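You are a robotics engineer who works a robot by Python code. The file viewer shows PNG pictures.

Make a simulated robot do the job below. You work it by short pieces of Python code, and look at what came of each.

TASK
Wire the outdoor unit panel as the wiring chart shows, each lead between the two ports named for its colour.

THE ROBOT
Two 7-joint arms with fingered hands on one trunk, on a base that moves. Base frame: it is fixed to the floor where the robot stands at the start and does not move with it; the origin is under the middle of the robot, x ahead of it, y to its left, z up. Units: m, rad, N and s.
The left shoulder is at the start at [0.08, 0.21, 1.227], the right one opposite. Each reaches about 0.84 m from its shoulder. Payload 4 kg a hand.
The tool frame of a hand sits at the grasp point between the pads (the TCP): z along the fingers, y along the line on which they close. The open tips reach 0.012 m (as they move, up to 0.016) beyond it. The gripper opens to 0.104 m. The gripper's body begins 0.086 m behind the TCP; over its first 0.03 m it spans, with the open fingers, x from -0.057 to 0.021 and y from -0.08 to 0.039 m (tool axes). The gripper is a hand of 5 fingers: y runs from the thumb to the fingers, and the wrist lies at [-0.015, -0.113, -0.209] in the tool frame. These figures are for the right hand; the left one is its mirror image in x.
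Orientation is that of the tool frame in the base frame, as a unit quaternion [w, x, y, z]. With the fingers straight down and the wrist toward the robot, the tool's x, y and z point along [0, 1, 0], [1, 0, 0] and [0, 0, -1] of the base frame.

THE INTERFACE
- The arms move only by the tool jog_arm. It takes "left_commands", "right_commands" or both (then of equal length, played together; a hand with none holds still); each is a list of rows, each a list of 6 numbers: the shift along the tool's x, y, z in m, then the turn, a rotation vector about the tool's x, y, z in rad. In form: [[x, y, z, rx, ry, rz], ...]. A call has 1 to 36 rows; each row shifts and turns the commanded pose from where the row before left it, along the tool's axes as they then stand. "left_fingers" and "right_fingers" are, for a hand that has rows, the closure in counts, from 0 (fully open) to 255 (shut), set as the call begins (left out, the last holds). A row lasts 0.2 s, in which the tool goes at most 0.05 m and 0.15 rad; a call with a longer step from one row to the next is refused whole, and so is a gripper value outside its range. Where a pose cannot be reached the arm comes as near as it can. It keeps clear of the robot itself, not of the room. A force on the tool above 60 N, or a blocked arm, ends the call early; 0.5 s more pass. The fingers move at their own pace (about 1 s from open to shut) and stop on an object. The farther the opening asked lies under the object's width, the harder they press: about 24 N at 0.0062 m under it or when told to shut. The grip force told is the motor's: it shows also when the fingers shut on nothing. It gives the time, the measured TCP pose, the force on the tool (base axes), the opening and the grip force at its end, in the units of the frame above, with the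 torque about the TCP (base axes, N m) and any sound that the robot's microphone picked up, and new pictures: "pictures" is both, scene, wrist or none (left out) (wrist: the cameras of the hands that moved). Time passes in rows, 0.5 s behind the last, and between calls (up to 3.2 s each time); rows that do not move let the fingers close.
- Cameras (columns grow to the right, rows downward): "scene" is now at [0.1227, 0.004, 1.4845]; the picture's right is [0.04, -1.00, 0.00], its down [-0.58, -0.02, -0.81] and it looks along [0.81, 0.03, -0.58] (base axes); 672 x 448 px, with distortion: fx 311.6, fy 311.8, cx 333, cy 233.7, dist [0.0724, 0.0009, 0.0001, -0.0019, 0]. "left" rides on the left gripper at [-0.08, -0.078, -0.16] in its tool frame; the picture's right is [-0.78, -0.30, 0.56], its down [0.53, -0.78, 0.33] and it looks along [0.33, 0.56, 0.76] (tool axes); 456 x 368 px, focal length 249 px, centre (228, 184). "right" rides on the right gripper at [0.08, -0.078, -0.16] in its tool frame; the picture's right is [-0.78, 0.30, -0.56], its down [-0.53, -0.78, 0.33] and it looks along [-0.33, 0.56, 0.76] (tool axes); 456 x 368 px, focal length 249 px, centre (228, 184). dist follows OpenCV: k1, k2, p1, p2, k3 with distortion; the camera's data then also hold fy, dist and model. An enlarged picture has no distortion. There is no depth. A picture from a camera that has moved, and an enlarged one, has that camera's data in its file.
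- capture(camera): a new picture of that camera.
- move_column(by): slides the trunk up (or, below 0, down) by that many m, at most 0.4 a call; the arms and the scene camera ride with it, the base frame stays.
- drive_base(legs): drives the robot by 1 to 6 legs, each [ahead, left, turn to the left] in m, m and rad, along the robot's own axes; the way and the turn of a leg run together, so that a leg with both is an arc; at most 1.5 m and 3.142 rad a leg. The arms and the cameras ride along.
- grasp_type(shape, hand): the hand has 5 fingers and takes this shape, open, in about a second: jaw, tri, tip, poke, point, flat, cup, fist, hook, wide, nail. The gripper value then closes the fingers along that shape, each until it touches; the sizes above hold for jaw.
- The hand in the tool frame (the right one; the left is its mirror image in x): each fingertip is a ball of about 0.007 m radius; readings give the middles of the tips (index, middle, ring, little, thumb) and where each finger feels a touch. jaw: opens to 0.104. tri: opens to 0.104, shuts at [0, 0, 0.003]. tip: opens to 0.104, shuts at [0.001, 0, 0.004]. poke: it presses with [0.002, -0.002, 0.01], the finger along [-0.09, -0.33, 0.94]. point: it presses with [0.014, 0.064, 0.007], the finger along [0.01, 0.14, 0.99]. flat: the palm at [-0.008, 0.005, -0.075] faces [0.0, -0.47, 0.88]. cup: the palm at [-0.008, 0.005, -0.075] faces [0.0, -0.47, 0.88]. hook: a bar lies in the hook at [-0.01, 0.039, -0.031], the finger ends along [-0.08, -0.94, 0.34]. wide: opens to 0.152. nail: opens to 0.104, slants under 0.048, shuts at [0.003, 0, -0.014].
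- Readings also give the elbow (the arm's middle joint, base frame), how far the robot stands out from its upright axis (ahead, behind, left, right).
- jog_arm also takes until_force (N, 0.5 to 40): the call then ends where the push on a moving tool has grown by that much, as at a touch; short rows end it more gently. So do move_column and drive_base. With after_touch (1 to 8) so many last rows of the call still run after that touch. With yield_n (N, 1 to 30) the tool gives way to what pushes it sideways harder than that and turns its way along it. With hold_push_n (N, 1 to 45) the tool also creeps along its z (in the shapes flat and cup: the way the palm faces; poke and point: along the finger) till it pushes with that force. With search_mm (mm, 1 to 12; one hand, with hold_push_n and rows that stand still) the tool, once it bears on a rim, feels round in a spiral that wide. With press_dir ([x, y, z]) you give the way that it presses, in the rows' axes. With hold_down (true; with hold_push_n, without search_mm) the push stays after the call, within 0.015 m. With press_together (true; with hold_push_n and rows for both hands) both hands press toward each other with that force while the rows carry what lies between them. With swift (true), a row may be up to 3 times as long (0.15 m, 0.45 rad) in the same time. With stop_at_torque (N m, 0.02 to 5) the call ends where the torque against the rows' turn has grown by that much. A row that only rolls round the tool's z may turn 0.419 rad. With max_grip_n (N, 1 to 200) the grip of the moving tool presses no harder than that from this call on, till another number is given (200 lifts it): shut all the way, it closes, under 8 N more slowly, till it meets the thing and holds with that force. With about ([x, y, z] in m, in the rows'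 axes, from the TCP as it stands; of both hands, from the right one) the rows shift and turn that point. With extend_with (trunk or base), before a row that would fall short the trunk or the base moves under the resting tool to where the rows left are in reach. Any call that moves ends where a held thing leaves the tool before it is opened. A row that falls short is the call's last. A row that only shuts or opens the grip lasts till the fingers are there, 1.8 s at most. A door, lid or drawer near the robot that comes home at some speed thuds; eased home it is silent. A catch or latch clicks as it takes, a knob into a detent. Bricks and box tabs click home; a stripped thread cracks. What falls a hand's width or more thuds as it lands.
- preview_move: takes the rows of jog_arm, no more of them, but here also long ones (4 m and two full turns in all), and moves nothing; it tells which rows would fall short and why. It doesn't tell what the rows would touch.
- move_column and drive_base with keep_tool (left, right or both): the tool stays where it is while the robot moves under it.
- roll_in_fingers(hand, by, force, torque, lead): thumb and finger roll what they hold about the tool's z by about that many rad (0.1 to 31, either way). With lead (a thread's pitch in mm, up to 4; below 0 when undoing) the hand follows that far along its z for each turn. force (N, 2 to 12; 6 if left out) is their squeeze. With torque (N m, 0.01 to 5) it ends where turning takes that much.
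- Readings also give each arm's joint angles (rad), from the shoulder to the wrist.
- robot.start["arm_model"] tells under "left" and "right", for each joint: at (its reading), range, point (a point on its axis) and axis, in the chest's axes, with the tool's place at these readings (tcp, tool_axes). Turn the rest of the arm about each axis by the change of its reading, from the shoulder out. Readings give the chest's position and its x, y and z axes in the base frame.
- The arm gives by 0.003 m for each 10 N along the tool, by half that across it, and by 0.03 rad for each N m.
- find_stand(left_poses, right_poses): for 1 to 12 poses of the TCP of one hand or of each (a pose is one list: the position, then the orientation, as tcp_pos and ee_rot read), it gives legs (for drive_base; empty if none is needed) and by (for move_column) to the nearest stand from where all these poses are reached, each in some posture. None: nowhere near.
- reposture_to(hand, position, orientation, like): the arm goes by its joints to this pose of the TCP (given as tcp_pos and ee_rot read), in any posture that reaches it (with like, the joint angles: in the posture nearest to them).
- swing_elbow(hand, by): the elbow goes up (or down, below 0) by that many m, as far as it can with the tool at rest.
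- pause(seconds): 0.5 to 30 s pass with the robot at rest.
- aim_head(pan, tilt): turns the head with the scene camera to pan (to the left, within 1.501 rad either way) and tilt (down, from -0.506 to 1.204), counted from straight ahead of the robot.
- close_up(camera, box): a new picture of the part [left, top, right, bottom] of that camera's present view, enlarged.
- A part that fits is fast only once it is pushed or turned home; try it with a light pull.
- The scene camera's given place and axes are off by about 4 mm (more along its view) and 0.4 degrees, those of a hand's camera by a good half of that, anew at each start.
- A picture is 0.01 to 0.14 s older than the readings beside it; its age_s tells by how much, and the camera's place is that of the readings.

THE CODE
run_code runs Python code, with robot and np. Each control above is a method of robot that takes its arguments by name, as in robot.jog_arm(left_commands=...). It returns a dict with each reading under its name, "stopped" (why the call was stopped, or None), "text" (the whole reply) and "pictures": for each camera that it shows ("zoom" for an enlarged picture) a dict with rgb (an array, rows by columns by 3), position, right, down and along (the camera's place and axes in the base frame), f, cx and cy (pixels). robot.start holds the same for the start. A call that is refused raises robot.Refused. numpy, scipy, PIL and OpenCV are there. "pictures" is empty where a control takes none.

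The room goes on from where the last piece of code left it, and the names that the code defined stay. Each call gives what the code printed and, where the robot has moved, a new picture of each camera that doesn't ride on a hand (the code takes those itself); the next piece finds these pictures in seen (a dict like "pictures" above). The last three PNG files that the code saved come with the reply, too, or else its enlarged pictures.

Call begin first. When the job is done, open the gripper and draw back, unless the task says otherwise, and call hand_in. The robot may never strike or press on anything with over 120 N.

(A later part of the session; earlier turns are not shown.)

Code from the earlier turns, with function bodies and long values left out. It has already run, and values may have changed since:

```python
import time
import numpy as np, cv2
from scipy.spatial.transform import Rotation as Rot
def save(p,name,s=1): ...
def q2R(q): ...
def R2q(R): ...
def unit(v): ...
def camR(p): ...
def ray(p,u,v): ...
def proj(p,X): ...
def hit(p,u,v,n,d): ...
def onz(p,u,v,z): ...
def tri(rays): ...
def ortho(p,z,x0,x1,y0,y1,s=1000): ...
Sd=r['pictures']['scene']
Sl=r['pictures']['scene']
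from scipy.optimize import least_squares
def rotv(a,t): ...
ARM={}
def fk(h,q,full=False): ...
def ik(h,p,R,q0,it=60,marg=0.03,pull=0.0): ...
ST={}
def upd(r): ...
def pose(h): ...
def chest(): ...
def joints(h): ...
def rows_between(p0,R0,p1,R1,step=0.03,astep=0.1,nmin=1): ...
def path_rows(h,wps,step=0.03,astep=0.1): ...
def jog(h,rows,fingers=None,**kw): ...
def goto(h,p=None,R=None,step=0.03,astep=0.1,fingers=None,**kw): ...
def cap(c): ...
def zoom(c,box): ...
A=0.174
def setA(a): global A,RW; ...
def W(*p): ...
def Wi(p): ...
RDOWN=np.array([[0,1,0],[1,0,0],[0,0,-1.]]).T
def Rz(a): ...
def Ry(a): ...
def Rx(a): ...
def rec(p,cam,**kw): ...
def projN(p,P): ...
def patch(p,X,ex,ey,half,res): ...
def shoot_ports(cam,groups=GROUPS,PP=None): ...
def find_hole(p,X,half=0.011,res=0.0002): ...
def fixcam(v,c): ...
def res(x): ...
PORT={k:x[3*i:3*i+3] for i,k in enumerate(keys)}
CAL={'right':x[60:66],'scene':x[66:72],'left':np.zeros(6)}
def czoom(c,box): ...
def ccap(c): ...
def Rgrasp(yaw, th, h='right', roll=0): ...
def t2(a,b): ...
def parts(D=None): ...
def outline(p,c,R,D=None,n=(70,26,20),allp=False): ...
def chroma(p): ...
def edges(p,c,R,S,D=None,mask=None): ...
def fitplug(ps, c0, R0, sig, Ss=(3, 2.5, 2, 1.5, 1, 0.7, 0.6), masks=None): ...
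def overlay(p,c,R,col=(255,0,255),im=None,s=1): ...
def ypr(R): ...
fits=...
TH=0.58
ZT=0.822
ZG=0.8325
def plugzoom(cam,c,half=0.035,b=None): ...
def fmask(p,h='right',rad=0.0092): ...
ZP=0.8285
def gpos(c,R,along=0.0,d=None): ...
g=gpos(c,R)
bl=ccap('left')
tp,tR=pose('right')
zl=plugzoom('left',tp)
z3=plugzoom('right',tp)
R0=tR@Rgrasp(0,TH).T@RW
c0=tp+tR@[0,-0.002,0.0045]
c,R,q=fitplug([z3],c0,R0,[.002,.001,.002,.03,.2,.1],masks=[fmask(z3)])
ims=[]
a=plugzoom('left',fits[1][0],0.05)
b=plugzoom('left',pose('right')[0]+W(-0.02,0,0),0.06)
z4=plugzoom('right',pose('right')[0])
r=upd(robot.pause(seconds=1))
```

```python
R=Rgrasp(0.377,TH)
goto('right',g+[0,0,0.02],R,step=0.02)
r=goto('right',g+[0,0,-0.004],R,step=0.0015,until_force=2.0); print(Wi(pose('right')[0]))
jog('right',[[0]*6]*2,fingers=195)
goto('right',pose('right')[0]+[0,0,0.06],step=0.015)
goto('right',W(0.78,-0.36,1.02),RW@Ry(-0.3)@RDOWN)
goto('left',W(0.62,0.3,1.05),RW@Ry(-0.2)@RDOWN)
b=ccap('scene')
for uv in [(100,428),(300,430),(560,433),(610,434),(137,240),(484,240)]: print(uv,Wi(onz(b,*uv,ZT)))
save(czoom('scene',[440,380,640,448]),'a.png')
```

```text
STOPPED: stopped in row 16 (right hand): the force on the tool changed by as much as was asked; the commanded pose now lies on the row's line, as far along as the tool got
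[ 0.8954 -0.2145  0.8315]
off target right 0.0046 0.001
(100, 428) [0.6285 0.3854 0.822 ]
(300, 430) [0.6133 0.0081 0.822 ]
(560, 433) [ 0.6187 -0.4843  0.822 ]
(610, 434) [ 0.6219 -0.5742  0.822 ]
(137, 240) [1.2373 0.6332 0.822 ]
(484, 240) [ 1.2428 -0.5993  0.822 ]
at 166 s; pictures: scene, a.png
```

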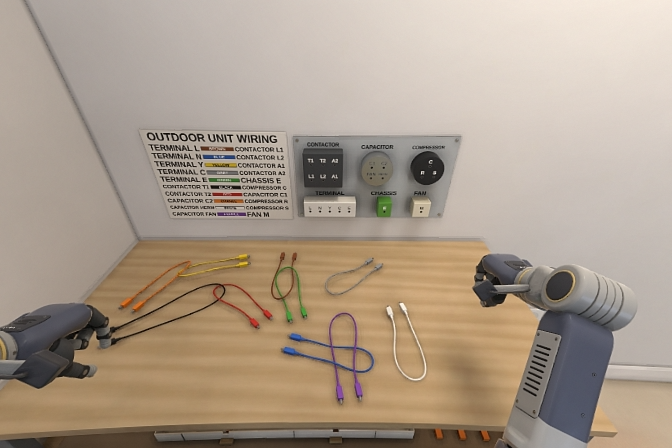

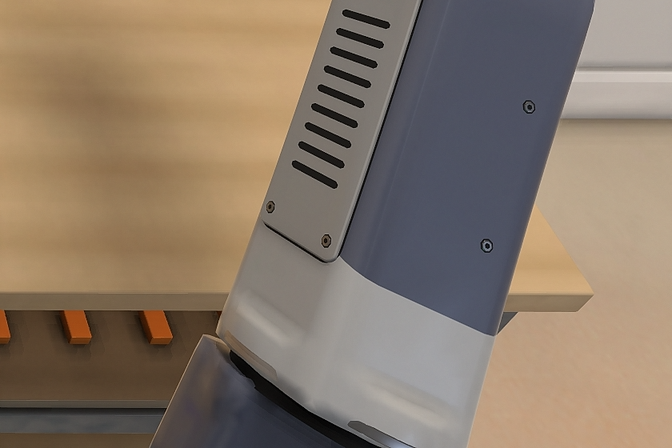

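```python
zz=czoom('scene',[440,380,640,448]); print(Wi(onz(zz,100,293,ZT)),Wi(onz(zz,592,295,ZT)))
def stance(n,t,hd,z=1.2267): return W(n,t,z),RW@Rz(hd)
def reach(h,st,p,R,seeds=8,rs=np.random.RandomState(1),marg=0.08):
    c,C=st; pl=C.T@(p-c); Rl=C.T@R; out=[]
    w=pl+Rl@[(-0.015 if h=='right' else 0.015),-0.113,-0.209]
    if np.linalg.norm(w-ARM[h]['pt'][1])>0.595: return out
    for k in range(seeds):
        q0=np.array([rs.uniform(-1,1),rs.uniform(0.3,1.5),rs.uniform(-1.2,1.2),rs.uniform(0.5,2),rs.uniform(-2,2),rs.uniform(-1.8,1.8),rs.uniform(-2.8,2.8)])
        q,e=ik(h,pl,Rl,q0,it=40,marg=marg)
        if e<1e-3:
            el=Wi(c+C@fk(h,q,True)[2][3])
            if el[2]>0.92 or el[0]<0.55: out.append(q)
    return out
t0=time.time()
st=stance(0.33,0.03,0.785)
for k in ['L','E','M','T1','S','cC']:
    print(k,[len(reach('right',stance(0.33,0.03,0.785,z),PORT[k]+W(-0.012,0,0.004),Rgrasp(0,TH),4)) for z in (1.1,1.2267,1.35,1.45)])
for pos in [(1.13,0.08),(1.05,-0.1),(0.88,0.05),(0.88,-0.25),(0.7,-0.1),(0.85,0.2)]:
  for z in (1.2267,1.4):
    print(pos,z,''.join(str(len(reach('right',stance(0.33,0.03,0.785,z),W(*pos,ZG),Rgrasp(y,TH),5))) for y in np.arange(-6,6)*np.pi/6))
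print(time.time()-t0)
```

```text
[ 0.6257 -0.3183  0.822 ] [ 0.6249 -0.5892  0.822 ]
L [2, 2, 0, 0]
E [4, 4, 2, 0]
M [4, 3, 0, 0]
T1 [0, 1, 4, 4]
S [4, 4, 3, 0]
cC [4, 4, 2, 4]
(1.13, 0.08) 1.2267 000000334300
(1.13, 0.08) 1.4 000000000000
(1.05, -0.1) 1.2267 000002443440
(1.05, -0.1) 1.4 000000435200
(0.88, 0.05) 1.2267 333535554432
(0.88, 0.05) 1.4 000003433555
(0.88, -0.25) 1.2267 004354435335
(0.88, -0.25) 1.4 000055355500
(0.7, -0.1) 1.2267 232424201423
(0.7, -0.1) 1.4 454343334545
(0.85, 0.2) 1.2267 340003454255
(0.85, 0.2) 1.4 000000532451
4.387918472290039
at 166 s; pictures: 207_zoom.png
```

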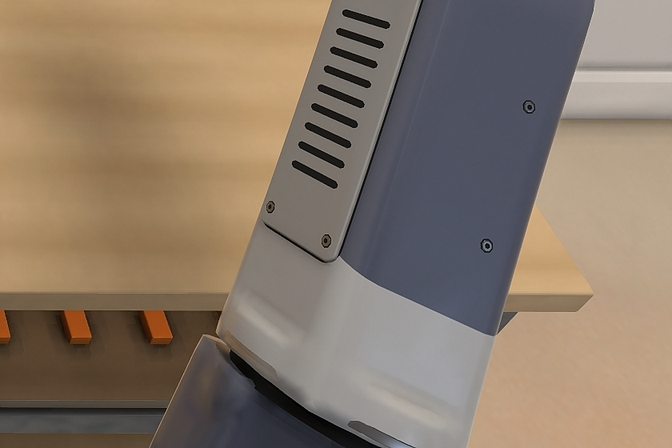

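```python
lv=[]
for (pp,yaw,pit,roll) in [((0.8,0.2,1.05),-0.5,0.7,0),((0.88,0.1,1.1),-0.3,0.6,0.4),((0.85,0.25,1.2),-0.7,0.45,-0.3),((0.85,0.05,1.0),-0.4,0.85,-0.3),((0.7,0.3,1.05),-0.75,0.65,0)]:
    goto('left',W(pp),RW@Rz(yaw)@Rx(roll)@Ry(-pit)@RDOWN); upd(robot.pause(seconds=0.5))
    b,o=shoot_ports('left',PP=PORT); lv.append(o)
def port_obs(o,cal,half=0.014):
    out=[]
    for v in o:
        vv=fixcam(v,cal)
        for k in v['keys']:
            f=find_hole(vv,PORT[k],half)
            if f and f[2]>12: out.append((v,k,proj(vv,f[0])))
    return out
cal=np.zeros(6)
for it in range(2):
    ob=[(i,)+e for i,o in enumerate(lv) for e in port_obs(o,cal)]
    def res(x):
        pv_=x[6:].reshape(-1,6)
        return np.r_[np.concatenate([(proj(fixcam(v,x[:6]+pv_[i]),PORT[k])-uv)/v['f']/0.0004 for i,v,k,uv in ob]),x[:3]/0.003,x[3:6]/0.005,(pv_[:,:3]/0.0006).ravel(),(pv_[:,3:]/0.001).ravel()]
    x=least_squares(res,np.zeros(6+6*len(lv)),loss='soft_l1',x_scale=0.001).x; cal=x[:6]
    print(len(ob),cal,res(x)[:2*len(ob)].std())
print(x[6:].reshape(-1,6)*1000)
CAL['left']=cal; save(b,'a.png',1.5)
```

```text
off target left 0.0049 0.004
off target left 0.0042 0.006
85 [-0.0012 -0.0023 -0.0015 -0.0002 -0.0061 -0.0041] 0.2079124666211936
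95 [-0.0012 -0.0023 -0.0014 -0.0002 -0.0061 -0.0041] 0.20296451273736346
[[ 0.0439 -0.1578  0.3298  0.0338 -0.9237  0.3027]
 [-0.8288 -0.4882 -0.5018  0.502  -0.5893 -0.3231]
 [-0.1086  0.3561 -0.399  -0.4388  0.1714  0.275 ]
 [ 0.1025 -0.1059  0.0828  0.8949  0.9329 -0.1661]
 [ 0.5431  0.2845  0.3381 -1.1478  0.1837 -0.2146]]
at 181 s; pictures: scene, a.png
```

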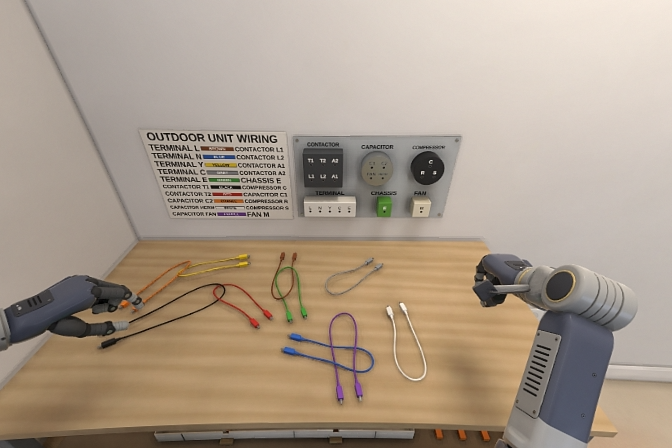

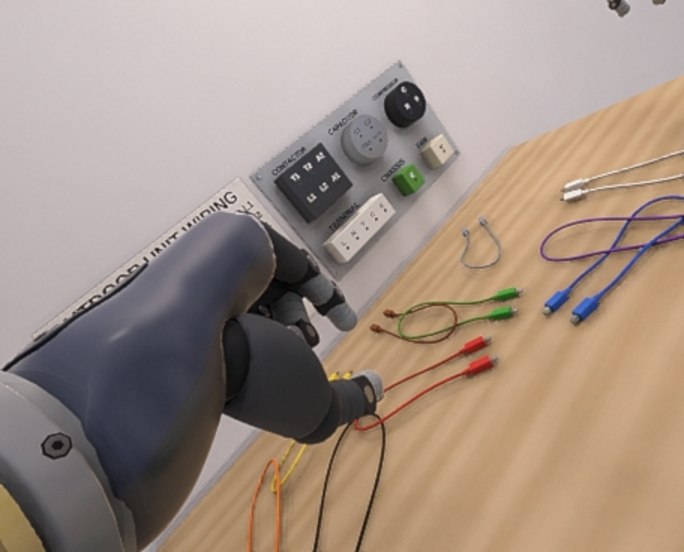

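```python
b=ccap('scene')
clicks=dict(orange=[(125,304),(139,305)],black=[(108,343)],yellow=[(243,256),(243,263)],red=[(254,323),(267,314)],brown=[(282,256),(294,256)],green=[(288,316),(303,313)],blue=[(295,337),(289,351)],purple=[(340,394),(358,391)],grey=[(369,261),(378,266)],white=[(390,311),(403,308)])
for k,v in clicks.items(): print(k,[Wi(onz(b,*uv,ZP+0.003))[:2].round(3) for uv in v])
def base():
    x,y,h=ST['robot x, y, heading']; c,C=chest(); return Wi(c)[:2],np.arctan2(C[1,0],C[0,0])-A
def drive_to(n,t,hd=None,**kw):
    (n0,t0),h0=base(); d=Rz(-h0)@[n-n0,t-t0,0]; legs=[]
    if np.linalg.norm(d)>0.003: legs.append([float(d[0]),float(d[1]),0])
    if hd is not None: legs.append([0,0,float(hd-h0)])
    r=upd(robot.drive_base(legs=legs,**kw)); print('base',base()); return r
print(base())
drive_to(0.24,0.06,0.785,keep_tool='both')
print(joints('left'),joints('right'),Wi(ST['left_elbow']),Wi(ST['right_elbow']))
r=upd(robot.aim_head(pan=-0.5,tilt=1.2))
```

```text
orange [array([0.929, 0.504]), array([0.925, 0.466])]
black [array([0.808, 0.476])]
yellow [array([1.134, 0.242]), array([1.098, 0.234])]
red [array([0.859, 0.148]), array([0.888, 0.12 ])]
brown [array([1.134, 0.114]), array([1.134, 0.075])]
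green [array([0.881, 0.064]), array([0.891, 0.025])]
blue [array([0.815, 0.039]), array([0.776, 0.049])]
purple [array([ 0.676, -0.07 ]), array([ 0.682, -0.108])]
grey [array([ 1.109, -0.173]), array([ 1.084, -0.199])]
white [array([ 0.899, -0.209]), array([ 0.909, -0.246])]
(array([ 0.2024, -0.0507]), np.float64(-0.003000385831566199))
base (array([0.2387, 0.0566]), np.float64(0.7752404979846705))
[-0.291  0.756 -0.073  1.267  1.196 -1.346 -1.012] [ 1.309  0.819  0.848  1.637  0.339 -1.908 -1.119] [0.3129 0.3499 0.9925] [ 0.6279 -0.1305  1.0146]
at 192 s; pictures: scene
```

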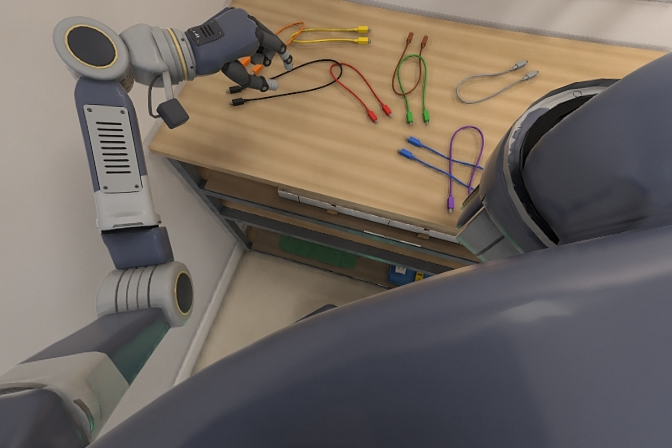

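```python
for zz_ in (0.1,0.2):
    print([onz(Sd,u/1.5,v/1.5,zz_)[:2].round(3) for u,v in [(424,525),(468,489),(550,497),(583,541)]])
    print([onz(Sl,u/1.5,v/1.5,zz_)[:2].round(3) for u,v in [(470,577),(530,577),(600,652),(603,672)]])
# look at the base from the right hand
goto('right',W(0.62,-0.42,1.05),RW@Rz(1.5)@Ry(0.5)@RDOWN)
b=ccap('right'); save(b,'a.png',2); print(joints('right'))
```

```text
[array([0.161, 0.216]), array([0.263, 0.111]), array([ 0.265, -0.116]), array([ 0.165, -0.208])]
[array([0.144, 0.225]), array([0.255, 0.116]), array([ 0.261, -0.108]), array([ 0.236, -0.136])]
[array([0.156, 0.2  ]), array([0.251, 0.103]), array([ 0.252, -0.107]), array([ 0.159, -0.192])]
[array([0.139, 0.212]), array([0.242, 0.111]), array([ 0.248, -0.096]), array([ 0.225, -0.122])]
off target right 0.0305 0.301
[ 1.234  1.597  1.391  1.342 -1.428 -2.011 -3.014]
at 197 s; pictures: scene, a.png
```

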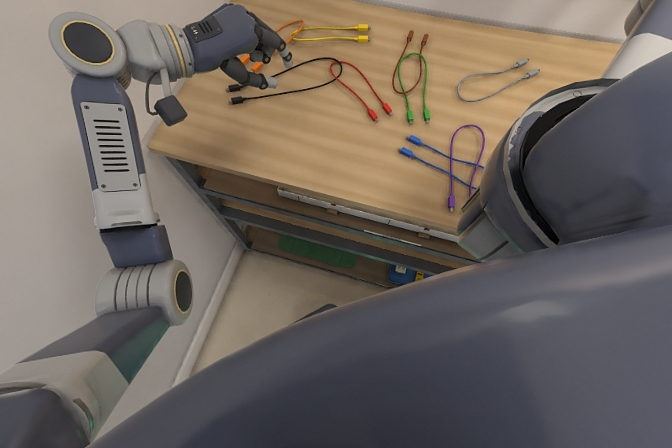

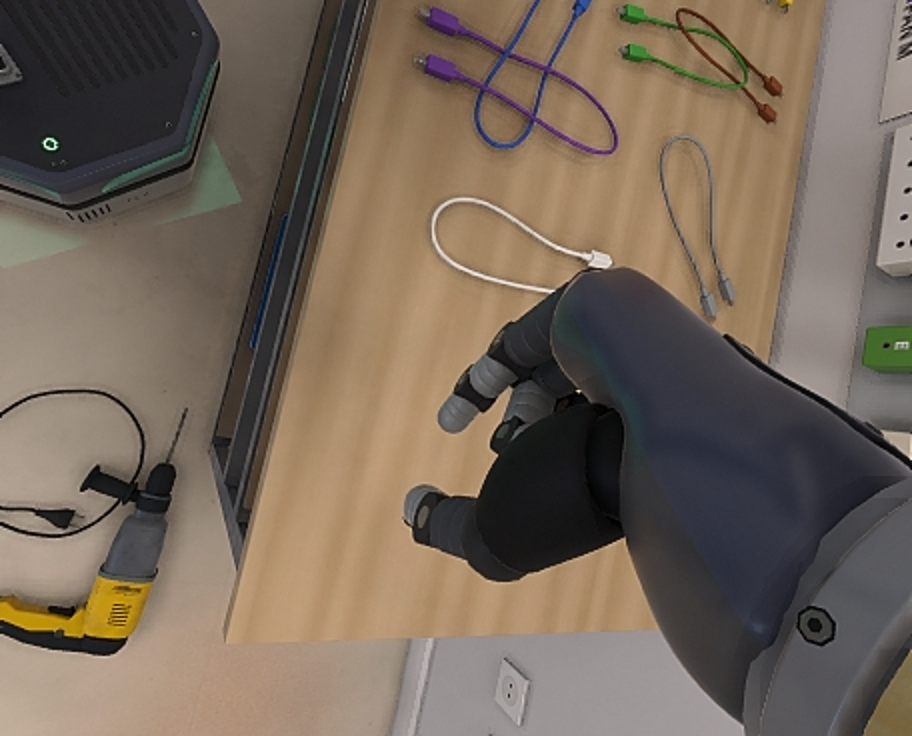

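```python
r=goto('right',W(0.82,-0.25,1.05),RW@Rz(0.2)@Ry(-0.4)@RDOWN); print(joints('right'))
drive_to(0.322,0.06,None,keep_tool='left')
r=upd(robot.aim_head(pan=-0.75,tilt=0.62))
print(Wi(pose('right')[0]),Wi(pose('left')[0]))
b,o=shoot_ports('right',PP=PORT); ob=port_obs(o,CAL['right'])
for v,k,uv in ob:
    print(k,(Wi(hit(fixcam(v,CAL['right']),*uv,W(1,0,0),Wi(PORT[k])[0]))-Wi(PORT[k]))*1000)
save(b,'a.png',1.5)
```

```text
off target right 0.0046 0.008
[ 0.82   1.758  1.813  1.855 -0.771 -1.831 -2.073]
base (array([0.323 , 0.0592]), np.float64(0.7740200199490768))
[ 0.8997 -0.2486  1.0488] [0.7045 0.2925 1.0453]
A2 [ 0.      0.1925 -0.4174]
L1 [ 0.      0.2726 -0.5005]
L2 [ 0.      0.2385 -0.4877]
A1 [ 0.      0.197  -0.4778]
L [ 0.      0.328  -0.6978]
N [ 0.      0.3083 -0.6845]
Y [ 0.      0.2475 -0.6821]
C [-0.      0.1803 -0.6978]
E [ 0.      0.1216 -0.6746]
C1 [ 0.      0.0665 -0.3906]
C2 [ 0.      0.0255 -0.3646]
FAN [ 0.      0.0617 -0.4408]
HERM [-0.      0.0052 -0.4144]
chE [ 0.     -0.0566 -0.6523]
cC [-0.     -0.2391 -0.3855]
at 205 s; pictures: scene, a.png
```

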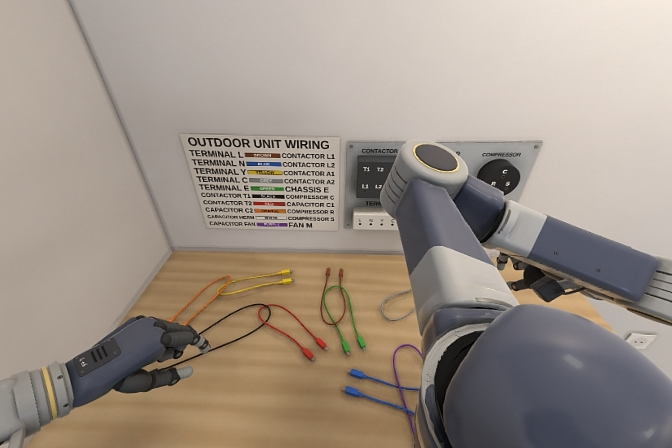

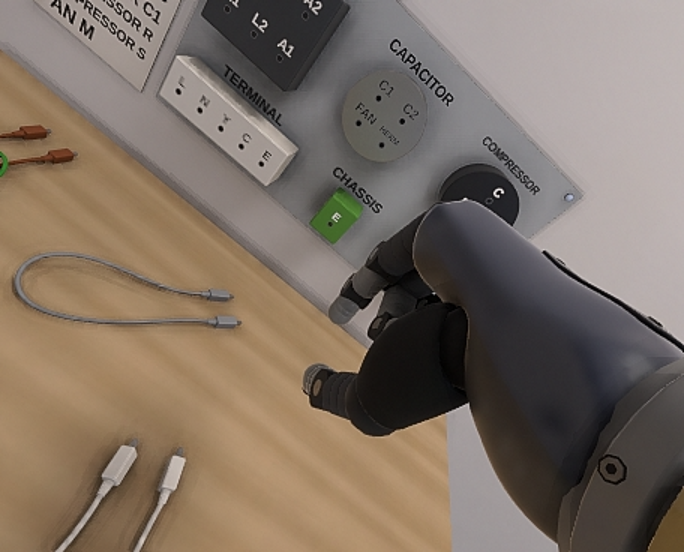

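```python
open('lib4.py','w').write('''
def to_chest(p,R):
    c,C=chest(); return C.T@(np.array(p)-c),C.T@R
def qscore(h,q):
    m=ARM[h]; c,C=chest(); mg=np.minimum(q-m['rng'][:,0],m['rng'][:,1]-q)
    el=Wi(c+C@fk(h,q,True)[2][3]); s=np.sum(np.maximum(0,0.6-mg)**2)*4
    s+=max(0,0.97-el[2])*30+0.15*q[2]**2+0.05*q[4]**2+0.05*q[6]**2
    return s,el
def best_q(h,p,R,n=30,top=1):
    pl,Rl=to_chest(p,R); rs=np.random.RandomState(0); out=[]
    for k in range(n):
        q0=np.array([rs.uniform(-0.5,1.5),rs.uniform(0.3,1.5),rs.uniform(-1.2,1.2),rs.uniform(0.5,2),rs.uniform(-2,2),rs.uniform(-1.8,1.8),rs.uniform(-2.8,2.8)])
        q,e=ik(h,pl,Rl,q0,it=40,marg=0.05)
        if e<1e-3: s,el=qscore(h,q); out.append((s,q,el))
    out.sort(key=lambda t:t[0]); return out[:top]
def repost(h,p,R,q=None):
    if q is None: q=best_q(h,p,R)[0][1]
    r=upd(robot.reposture_to(hand=h,position=[float(x) for x in p],orientation=R2q(R),like=[float(x) for x in q])); return r
def preview(h,wps):
    r=robot.preview_move(**{h+'_commands':path_rows(h,wps,0.1,0.4)}); return r['text']
def stat(h='right'):
    p,R=pose(h); print('tcp',Wi(p),'q',joints(h).round(2),'elbow',Wi(ST[h+'_elbow']).round(3),'w',ST[h+'_gripper_width'],'F',ST[h+'_gripper_force'],'t',ST['clock'])
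def up(h,dz,step=0.015,**kw): return goto(h,pose(h)[0]+[0,0,dz],step=step,**kw)
''')
exec(open('lib4.py').read())
upd(robot.move_column(by=-0.08,keep_tool='both'))
c=W(1.134,0.114,ZP); R=Rgrasp(-0.05,TH)
print(best_q('right',c+[0,0,0.005],R,top=3))
p1=W(0.98,0.0,0.98)
print(best_q('right',p1,R,top=3))
repost('right',p1,R); stat()
print(preview('right',[(c+[0,0,0.06],R),(c+[0,0,0.005],R)]))
```

```text
[(np.float64(1.4221192825750144), array([ 0.2364,  1.1656,  0.693 ,  0.0849,  1.5819,  1.2735, -0.5468]), array([0.7505, 0.1109, 1.0859])), (np.float64(1.4293890502008189), array([ 0.2509,  1.1583,  0.3257,  0.0849,  1.9426,  1.2886, -0.5438]), array([0.7537, 0.1008, 1.0806])), (np.float64(1.4391655342418048), array([ 0.2548,  1.1572,  0.236 ,  0.0849,  2.0303,  1.292 , -0.5422]), array([0.7548, 0.0983, 1.0799]))]
[(np.float64(0.4161049633842899), array([-0.4063,  0.8614,  1.1083,  1.6592, -1.4364, -1.3787,  1.6044]), array([0.5931, 0.1739, 1.0164])), (np.float64(0.4779327447042452), array([-0.4572,  0.9563,  1.2338,  1.6592,  1.6128,  1.2762, -1.5462]), array([0.5879, 0.1957, 1.0403])), (np.float64(0.49131201694421744), array([-0.1649,  0.6525,  0.6861,  1.6592, -1.1954, -1.636 ,  1.6713]), array([0.6153, 0.1065, 0.9707]))]
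tcp [ 0.981  -0.0011  0.9795] q [-0.41  0.88  1.14  1.67 -1.45 -1.36  1.58] elbow [0.592 0.181 1.019] w 0.0241 F 0.0 t 210.5
every row is in reach
right fingertips at the last pose, as now bent (base frame): [[1.101, 0.296, 0.832], [1.063, 0.315, 0.87], [1.044, 0.315, 0.867], [1.032, 0.316, 0.866], [1.095, 0.335, 0.833]]
at 211 s; pictures: scene
```

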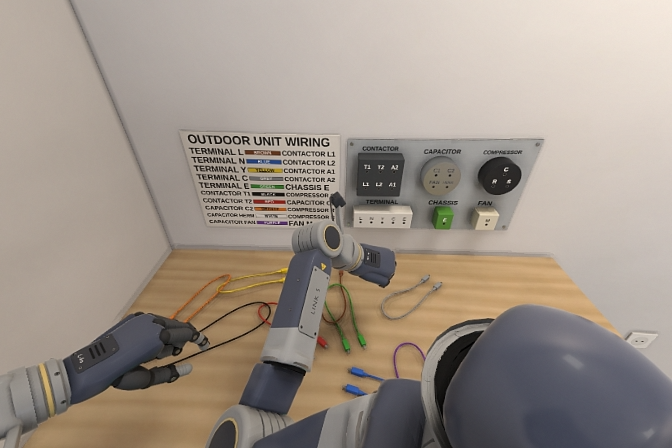

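```python
for q4 in (0.04,0.2,0.4,0.6,0.8,1.0,1.5):
    q=np.array([0,0.8,0,q4,0,0,0.]); P_,Q_,pts,_=fk('right',q,True); print(q4,np.linalg.norm(pts[5]-pts[1]),Q_.T@(pts[5]-P_))
def sh(): c,C=chest(); return c+C@ARM['right']['pt'][1]
def wdist(p,R): return np.linalg.norm(p+R@[-0.015,-0.113,-0.209]-sh())
print(Wi(sh()),wdist(c+[0,0,0.005],R))
print({k:round(float(wdist(PORT[k]+W(-0.014,0,0.004),Rgrasp(0,TH))),3) for k in PORT})
```

```text
0.04 0.5991727240609331 [-0.0149 -0.1135 -0.2093]
0.2 0.5930979205850333 [-0.0149 -0.1135 -0.2093]
0.4 0.5801762506855853 [-0.0149 -0.1135 -0.2093]
0.6 0.5614576515327242 [-0.0149 -0.1135 -0.2093]
0.8 0.5371291531881686 [-0.0149 -0.1135 -0.2093]
1.0 0.507433837975365 [-0.0149 -0.1135 -0.2093]
1.5 0.4117866819300541 [-0.0149 -0.1135 -0.2093]
[ 0.5252 -0.0365  1.2155] 0.5973259504984254
{'T1': 0.57, 'T2': 0.561, 'A2': 0.554, 'L1': 0.566, 'L2': 0.556, 'A1': 0.549, 'L': 0.574, 'N': 0.565, 'Y': 0.558, 'C': 0.553, 'E': 0.55, 'C1': 0.546, 'C2': 0.549, 'FAN': 0.543, 'HERM': 0.546, 'cC': 0.58, 'R': 0.571, 'S': 0.583, 'chE': 0.553, 'M': 0.582}
at 211 s; pictures: none, as the robot has not moved
```

```python
print(ST['chest position'],ST['trunk travel left (down, up)'])
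r=upd(robot.move_column(by=-0.08,keep_tool='both')); print(r['text'][-700:]); stat(); stat('left')
```

```text
[0.3071, 0.117, 1.2156] [-0.592, 0.248]
]
right_wrist_force: [-0.3, 0.4, 0.6]
right_torque: [-0.02, -0.01, -0.01]
right_gripper_width: 0.0241
right_gripper_force: 0.0
right_shape: tip
right_fingertips: [[-0.0004, 0.0191, 0.0041], [-0.0086, -0.0045, -0.047], [-0.0253, -0.0068, -0.0545], [-0.0359, -0.0092, -0.0609], [0.0003, -0.0202, 0.0018]]
right_joint angles: [-0.344, 1.054, 1.002, 1.7, -1.555, -1.45, 1.421]
right_elbow: [0.5743, 0.3089, 0.9804]
trunk travel left (down, up): [-0.512, 0.328]
robot x, y, heading: [0.3039, 0.1126, 0.953]
stands out: [0.5, 0.27, 0.286, 0.531]
chest position: [0.3066, 0.1156, 1.1386]
chest axes: [[0.5793, 0.8151, -0.0027], [-0.8151, 0.5793, 0.0005], [0.002, 0.0019, 1.0]]
head pan, tilt: [-0.749, 0.62]
tcp [ 0.9806 -0.0011  0.98  ] q [-0.34  1.05  1.    1.7  -1.56 -1.45  1.42] elbow [0.62  0.202 0.98 ] w 0.0241 F 0.0 t 212.5
tcp [0.7045 0.2917 1.046 ] q [-0.21  0.76 -0.05  1.66  1.2  -1.57 -0.68] elbow [0.39  0.369 0.91 ] w 0.0243 F 0.0 t 212.5
at 212 s; pictures: scene
```

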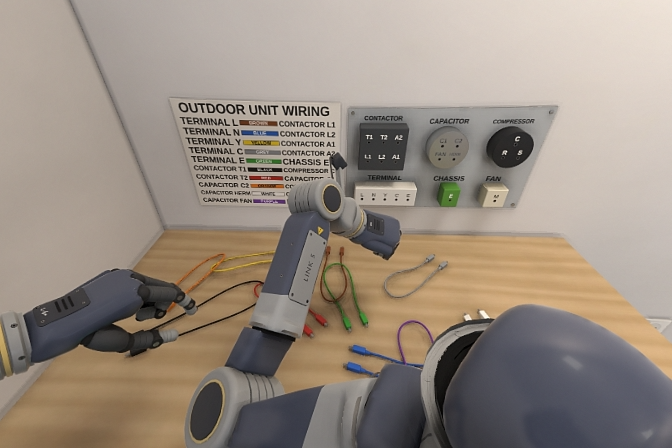

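```python
goto('left',W(0.72,0.43,0.98),RW@Rz(-0.4)@Ry(-0.65)@RDOWN); stat('left')
open('lib5.py','w').write('''
def find_on_table(c,yaw,h='right',rng=0.006,show='a.png'):
    z=plugzoom(h,c,0.035); m=fmask(z,h)|handmask(z,h); best=None
    d=RW@Rz(yaw)
    for a in (-rng,0,rng):
        for b in (-rng*0.7,0,rng*0.7):
            c0=c+d@[a,b,0]; c0[2]=ZP
            f=fitplug([z],c0,d,[.005,.005,.0002,.01,.01,.3],Ss=(4,3,2,1.2,0.7),masks=[m])
            if best is None or f[2]>best[2]: best=f
    c,R,q=best; print('fit',Wi(c),'yaw',ypr(R)[0].round(3),'q',round(q,2))
    im=overlay(z,c,R,s=1.3)
    if show: save(im,show)
    return c,ypr(R)[0],q,im
def handmask(p,h='right'):
    # dark thumb base, fixed in the hand camera's picture
    pts=np.array([(240,256),(246,238),(262,216),(295,201),(277,172),(283,145),(305,132),(330,140),(456,230),(456,368),(300,368),(235,290)],float)
    if h=='left': pts[:,0]=456-pts[:,0]
    uv=(pts-[228,184])/248.7*p['f']+[p['cx'],p['cy']]
    m=np.zeros(p['rgb'].shape[:2],np.uint8); cv2.fillPoly(m,[uv.astype(np.int32)],1); return m
''')
exec(open('lib5.py').read())
R=Rgrasp(-0.05,TH); c=W(1.134,0.114,ZP)
goto('right',gpos(c,R)+W(-0.008,-0.01,0.035),R); stat()
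c,yaw,q,im=find_on_table(c,-0.05)
save(cap('left'),'b.png',1.5)
```

```text
tcp [0.7194 0.432  0.9795] q [-0.06  0.64  0.03  1.56  1.07 -1.41 -0.84] elbow [0.352 0.367 0.885] w 0.0243 F 0.1 t 214.1
off target right 0.0049 0.008
tcp [1.1243 0.1    0.8701] q [ 0.    1.17  0.92  0.7  -1.62 -1.36  2.13] elbow [0.706 0.165 1.008] w 0.0241 F 0.1 t 216.1
fit [1.137  0.1139 0.8285] yaw -0.063 q 0.4
at 216 s; pictures: scene, a.png, b.png
```

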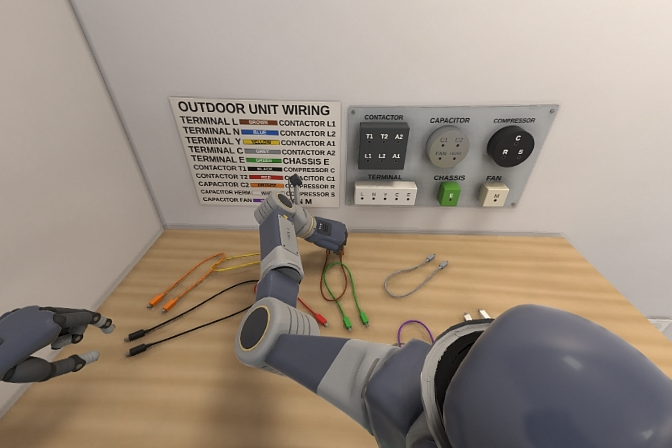

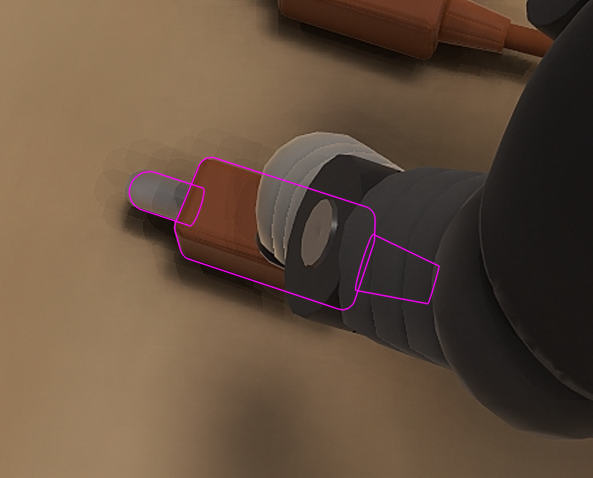

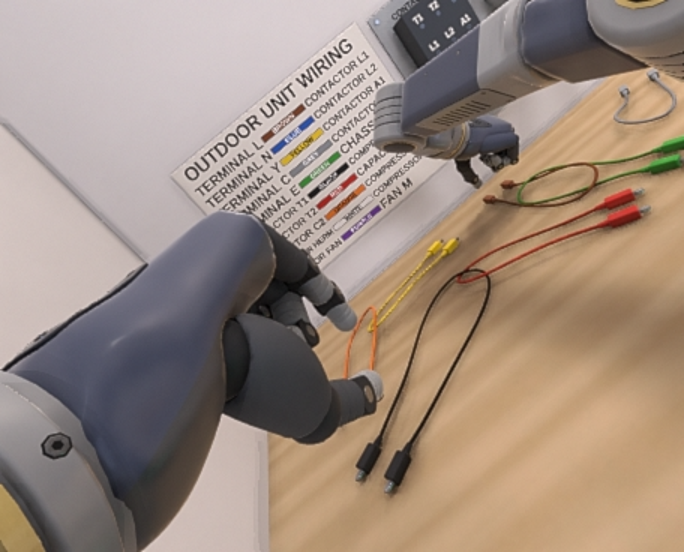

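```python
open('lib5.py','a').write('''
Z2R=[[0.]*6]*2
def go(h,p=None,R=None,step=0.03,astep=0.1,fingers=None,tol=None,via=(),**kw):
    r=jog(h,path_rows(h,list(via)+[(p,R)],step,astep)+Z2R,fingers,**kw)
    def err():
        P,Q=pose(h); return (0 if p is None else np.linalg.norm(P-p)),(0 if R is None else np.linalg.norm(Rot.from_matrix(Q.T@R).as_rotvec()))
    ep,er=err()
    if tol and not r.get('stopped') and (ep>tol or er>0.015) and ep<0.01:
        r=jog(h,path_rows(h,[(p,R)],step,astep)+Z2R,None,**kw); ep,er=err()
    if (ep>0.003 or er>0.03) and not r.get('stopped'): print('off target',h,round(ep,4),round(er,3))
    return ep,er
''')
exec(open('lib5.py').read())
r=jog('right',Z2R); stat()
R=Rgrasp(yaw,TH); g=gpos(c,R)
print(go('right',g+[0,0,0.014],R,step=0.01)); stat()
c,yaw,q,im=find_on_table(c,yaw,rng=0.002)
```

```text
tcp [1.1241 0.1005 0.8697] q [ 0.    1.16  0.92  0.7  -1.62 -1.35  2.13] elbow [0.707 0.163 1.008] w 0.0241 F 0.0 t 216.6
(np.float64(0.0028780039900333895), np.float64(0.00709208525609366))
tcp [1.1362 0.1164 0.8455] q [ 0.08  1.2   0.89  0.48 -1.64 -1.36  2.28] elbow [0.724 0.152 1.017] w 0.0241 F 0.1 t 217.7
fit [1.1374 0.1139 0.8285] yaw -0.077 q 0.82
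at 218 s; pictures: scene, a.png
```

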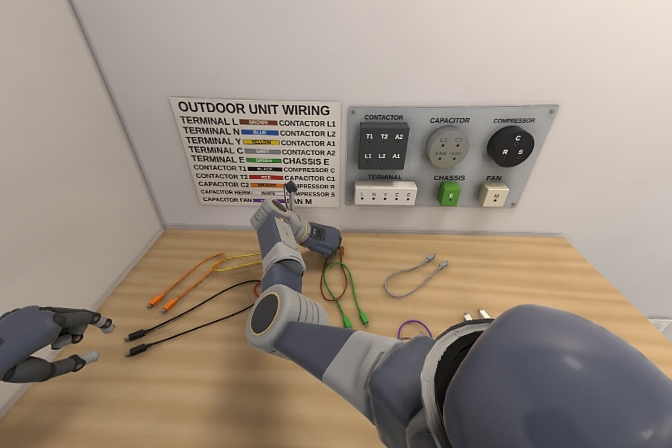

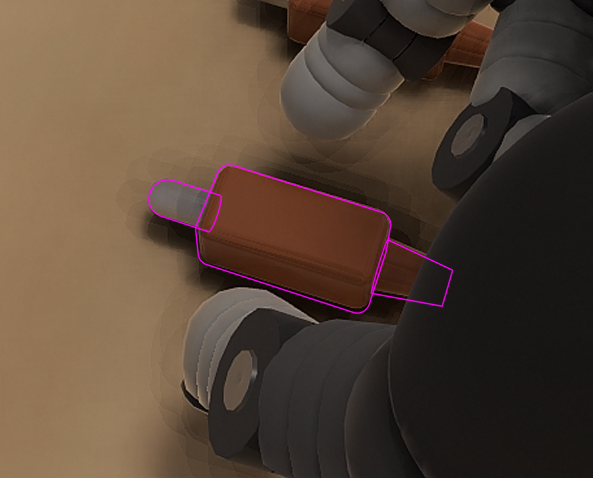

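```python
open('lib5.py','a').write('''
def grab(c,yaw,h='right',th=None,along=0.0,flip=False,lift=0.03):
    th=TH if th is None else th
    R=Rgrasp(yaw+(np.pi if flip else 0),th,h); g=gpos(c,R,along,RW@Rz(yaw)@[1,0,0])+0.001*R[:,1]
    go(h,g+[0,0,0.006],R,step=0.006,tol=0.0015)
    p=pose(h)[0]
    r=jog(h,rows_between(p,pose(h)[1],p+[0,0,-0.013],pose(h)[1],0.001),until_force=2.0)
    zt=pose(h)[0][2]; print('touch at',Wi(pose(h)[0]),'aim',Wi(g))
    if zt>ZG+0.0035: print('touched high, not closing'); return False
    jog(h,[[0.]*6]*3,fingers=255,max_grip_n=200)
    tp,tR=pose(h); ft=np.array(ST[h+'_fingertips'])
    cl=tR.T@(c-tp); cl[1]=(ft[0][1]+ft[4][1])/2
    HELD[h]=(cl,tR.T@RW@Rz(yaw)); print('w',ST[h+'_gripper_width'],'in hand',cl,ST.get(h+'_touch'))
    if lift: go(h,tp+[0,0,lift],step=0.008)
    return True
HELD={}
def held(h='right'):
    tp,tR=pose(h); cl,Rl=HELD[h]; return tp+tR@cl,tR@Rl
def refit_held(h='right',extra=(),show='a.png'):
    tp,tR=pose(h); c0,R0=held(h); ft=np.array(ST[h+'_fingertips']); ym=(ft[0][1]+ft[4][1])/2
    c0=c0+tR[:,1]*(ym-HELD[h][0][1])
    z=plugzoom(h,c0,0.028); m=fmask(z,h,0.0085)|handmask(z,h); best=None
    for dp in (0,-0.12,0.12):
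        f=fitplug([z],c0,R0@Ry(dp),[.003,.0005,.002,.03,.2,.03],Ss=(2.5,2,1.2,0.7,0.5),masks=[m])
        if best is None or f[2]>best[2]+0.02: best=f
    c,R,q=best; HELD[h]=(tR.T@(c-tp),tR.T@R); Rn=HELD[h][1].T@Rgrasp(0,TH,h).T@RW
    print('held',HELD[h][0],'pin dir in tool',HELD[h][1][:,0],'ypr',ypr(R),'q',round(q,2),'w',ST[h+'_gripper_width'])
    im=overlay(z,c,R,s=1.3)
    if show: save(im,show)
    return im,z,m
''')
exec(open('lib5.py').read())
grab(c,yaw,lift=0.05)
im,z,m=refit_held(); zl=plugzoom('left',held()[0],0.04); save(np.concatenate([im,overlay(zl,*held(),s=1.3)],1),'a.png')
```

```text
STOPPED: stopped in row 9 (right hand): the force on the tool changed by as much as was asked; the commanded pose now lies on the row's line, as far along as the tool got
touch at [1.1357 0.1131 0.8332] aim [1.1353 0.1131 0.8325]
w 0.0089 in hand [-0.0012 -0.0009  0.0046] [[0.002, 0.0059, 0.0037], None, None, None, [0.001, -0.0061, 0.0031]]
held [-0.0005 -0.001   0.0033] pin dir in tool [ 0.8006 -0.0207  0.5988] ypr [-0.0607 -0.0634 -0.002 ] q 0.36 w 0.009
at 225 s; pictures: scene, a.png
```

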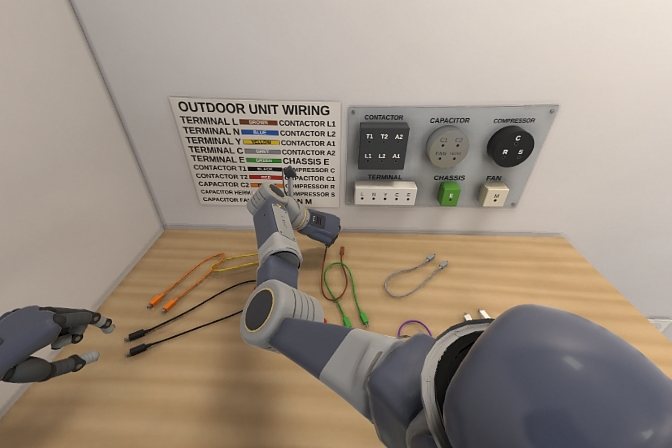

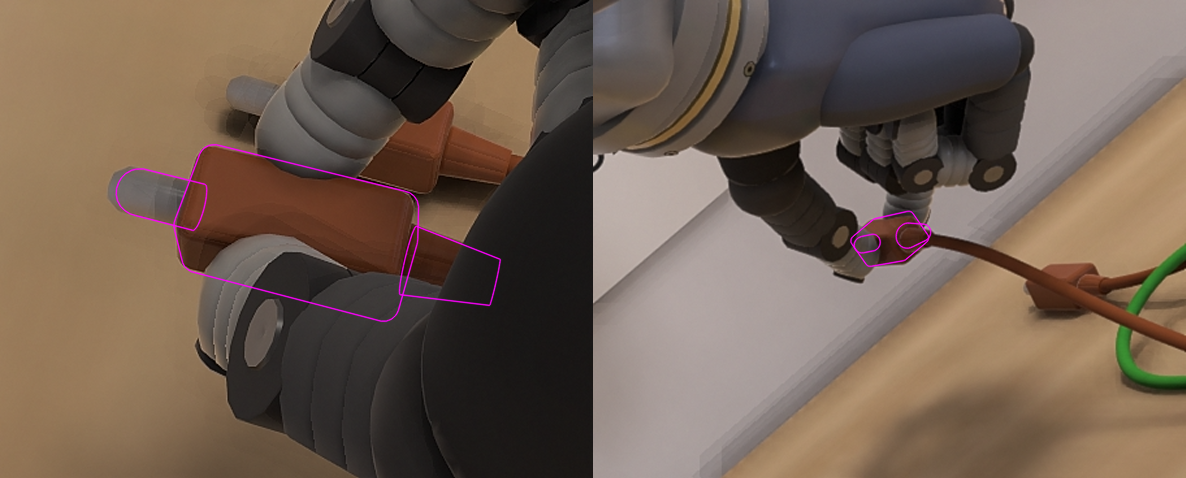

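```python
open('lib5.py','a').write('''
TIP=0.022
def tool_for(h,c,Rp):
    cl,Rl=HELD[h]; R=Rp@Rl.T; return c-R@cl,R
def port_pose(k,gap,roll=0,h='right',off=(0,0,0)):
    return tool_for(h,PORT[k]+W(-gap-TIP,0,0)+W(off),RW@Rx(roll))
def look_port(k,h='right',show='a.png'):
    c,R=held(h); z=plugzoom(h,(c+PORT[k])/2,0.03); im=overlay(z,c,R,s=1.3)
    a=np.linspace(0,2*np.pi,40); ring=PORT[k]+0.0036*(np.cos(a)[:,None]*W(0,1,0)+np.sin(a)[:,None]*W(0,0,1))
    cv2.polylines(im,[((projN(z,ring)*1.3-.5)*16).astype(np.int32)],True,(0,255,0),1,cv2.LINE_AA,4)
    zl=plugzoom('left',(c+PORT[k])/2,0.04); im2=overlay(zl,c,R,s=1.3)
    cv2.polylines(im2,[((projN(zl,ring)*1.3-.5)*16).astype(np.int32)],True,(0,255,0),1,cv2.LINE_AA,4)
    print('tip-port (mm)',(Wi(c+R[:,0]*TIP)-Wi(PORT[k]))*1000,'ypr',ypr(R))
    if show: save(np.concatenate([im,im2],1),show)
    return z,zl
''')
exec(open('lib5.py').read())
HELD['right']=(np.array([0,-0.001,0.0046]),Rgrasp(0,TH).T@RW)
p,R=port_pose('L',0.05)
go('right',p,R,step=0.02,via=[(pose('right')[0]+W(-0.03,0,0.05),None)]); 
im,z,m=refit_held(show='b.png')
go('right',*port_pose('L',0.01),step=0.01,tol=0.0012); stat()
z,zl=look_port('L'); save(cap('left'),'c.png',1.5)
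```

```text
held [-0.0004 -0.0003  0.0038] pin dir in tool [0.9078 0.0044 0.4194] ypr [-0.0059  0.1453 -0.0082] q 0.43 w 0.0092
tcp [1.1737 0.019  0.9636] q [ 0.28  1.44  0.9   0.5  -1.59 -1.43  1.8 ] elbow [0.777 0.115 1.085] w 0.0108 F 11.4 t 230.4
tip-port (mm) [-11.11    -0.5526  -0.2397] ypr [-0.0046 -0.0048  0.0021]
at 230 s; pictures: scene, b.png, a.png, c.png
```

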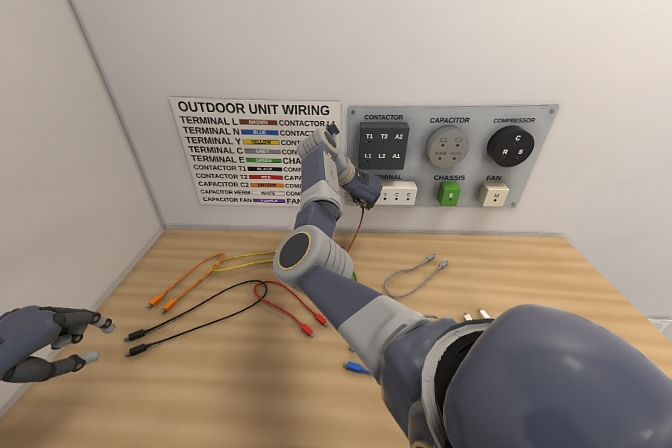

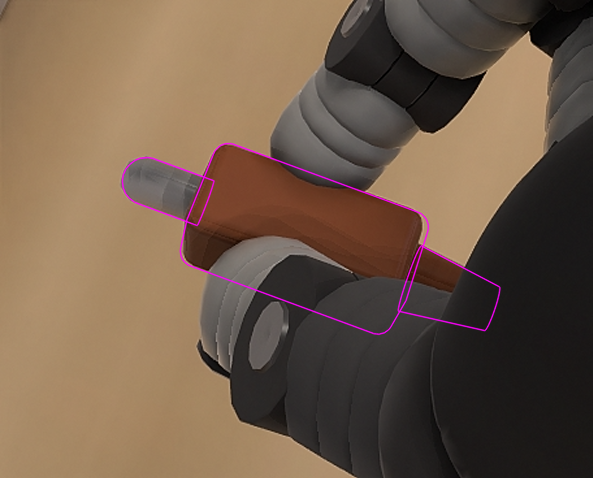

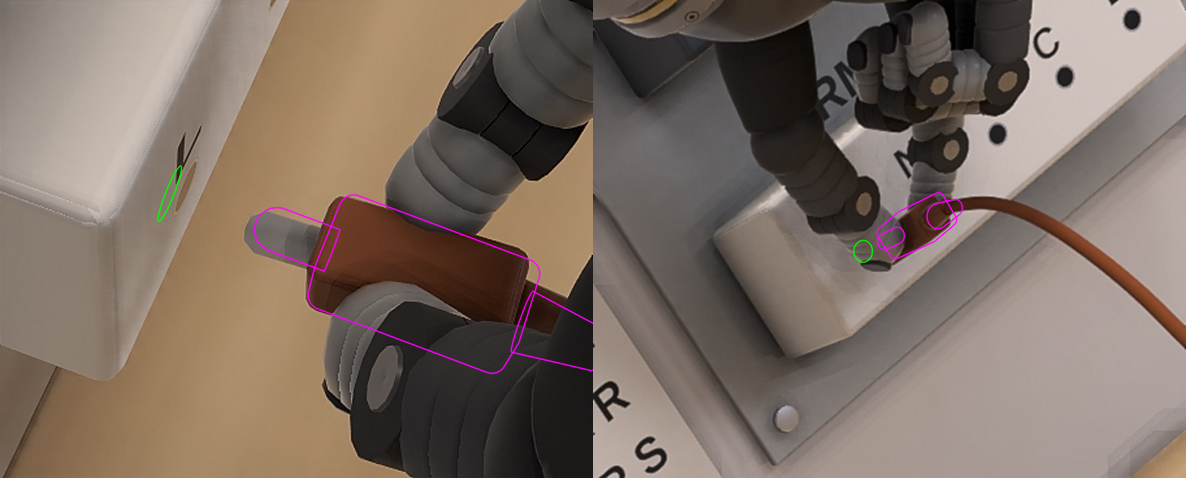

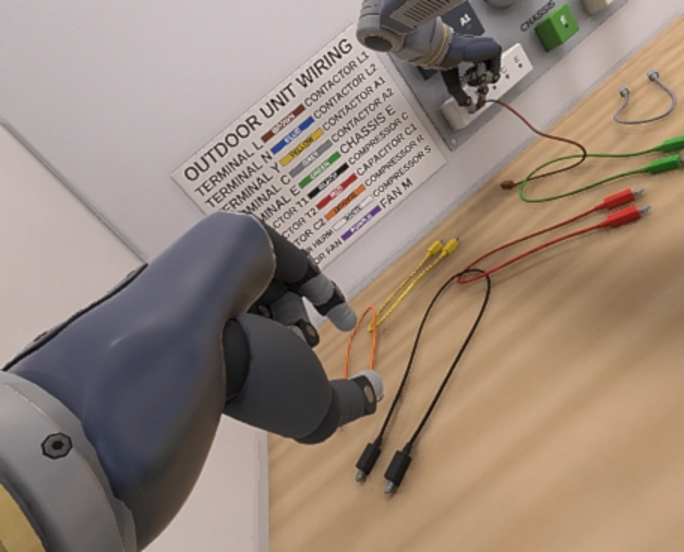

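```python
r=upd(robot.pause(seconds=1.0)); print(r['text'])
c,R=held(); z=plugzoom('right',c,0.028); zl=plugzoom('left',c,0.03)
save(np.concatenate([z['rgb'],zl['rgb']],1),'a.png',1.8)
```

```text
clock: 231.4
left_tcp_pos: [0.6318, 0.5531, 0.9793]
left_ee_rot: [0.248, 0.739, 0.594, 0.199]
left_wrist_force: [0.0, 0.6, 0.0]
left_mean force: [0.27, 0.15, 0.15]
left_torque: [-0.02, 0.02, 0.02]
left_gripper_width: 0.0243
left_gripper_force: 0.0
left_shape: tip
left_fingertips: [[-0.0002, 0.0187, 0.0041], [0.0096, -0.0039, -0.0469], [0.0254, -0.0061, -0.0549], [0.0358, -0.0084, -0.0613], [0.0003, -0.0199, 0.0031]]
left_joint angles: [-0.061, 0.642, 0.03, 1.567, 1.07, -1.412, -0.838]
left_elbow: [0.284, 0.4284, 0.8883]
right_tcp_pos: [1.1515, 0.2278, 0.9634]
right_ee_rot: [-0.024, 0.973, 0.086, 0.211]
right_wrist_force: [0.2, -0.3, 0.3]
right_mean force: [-0.37, 0.18, -0.08]
right_torque: [0.02, -0.04, 0.01]
right_gripper_width: 0.0108
right_gripper_force: 11.1
right_shape: tip
right_fingertips: [[0.0012, 0.0105, 0.0038], [-0.008, -0.002, -0.0591], [-0.0241, -0.0034, -0.066], [-0.037, -0.0056, -0.0711], [0.001, -0.0116, 0.0019]]
right_touch: [[0.0014, 0.0054, 0.0033], -, -, -, [0.0009, -0.0065, 0.003]]
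right_joint angles: [0.283, 1.436, 0.897, 0.506, -1.587, -1.431, 1.799]
right_elbow: [0.7436, 0.2517, 1.0852]
trunk travel left (down, up): [-0.512, 0.328]
robot x, y, heading: [0.3039, 0.1126, 0.953]
stands out: [0.644, 0.27, 0.277, 0.651]
chest position: [0.3077, 0.1174, 1.1375]
chest axes: [[0.5793, 0.8151, -0.0032], [-0.8151, 0.5793, 0.0009], [0.0026, 0.0021, 1.0]]
head pan, tilt: [-0.749, 0.62]
at 231 s; pictures: scene, a.png
```

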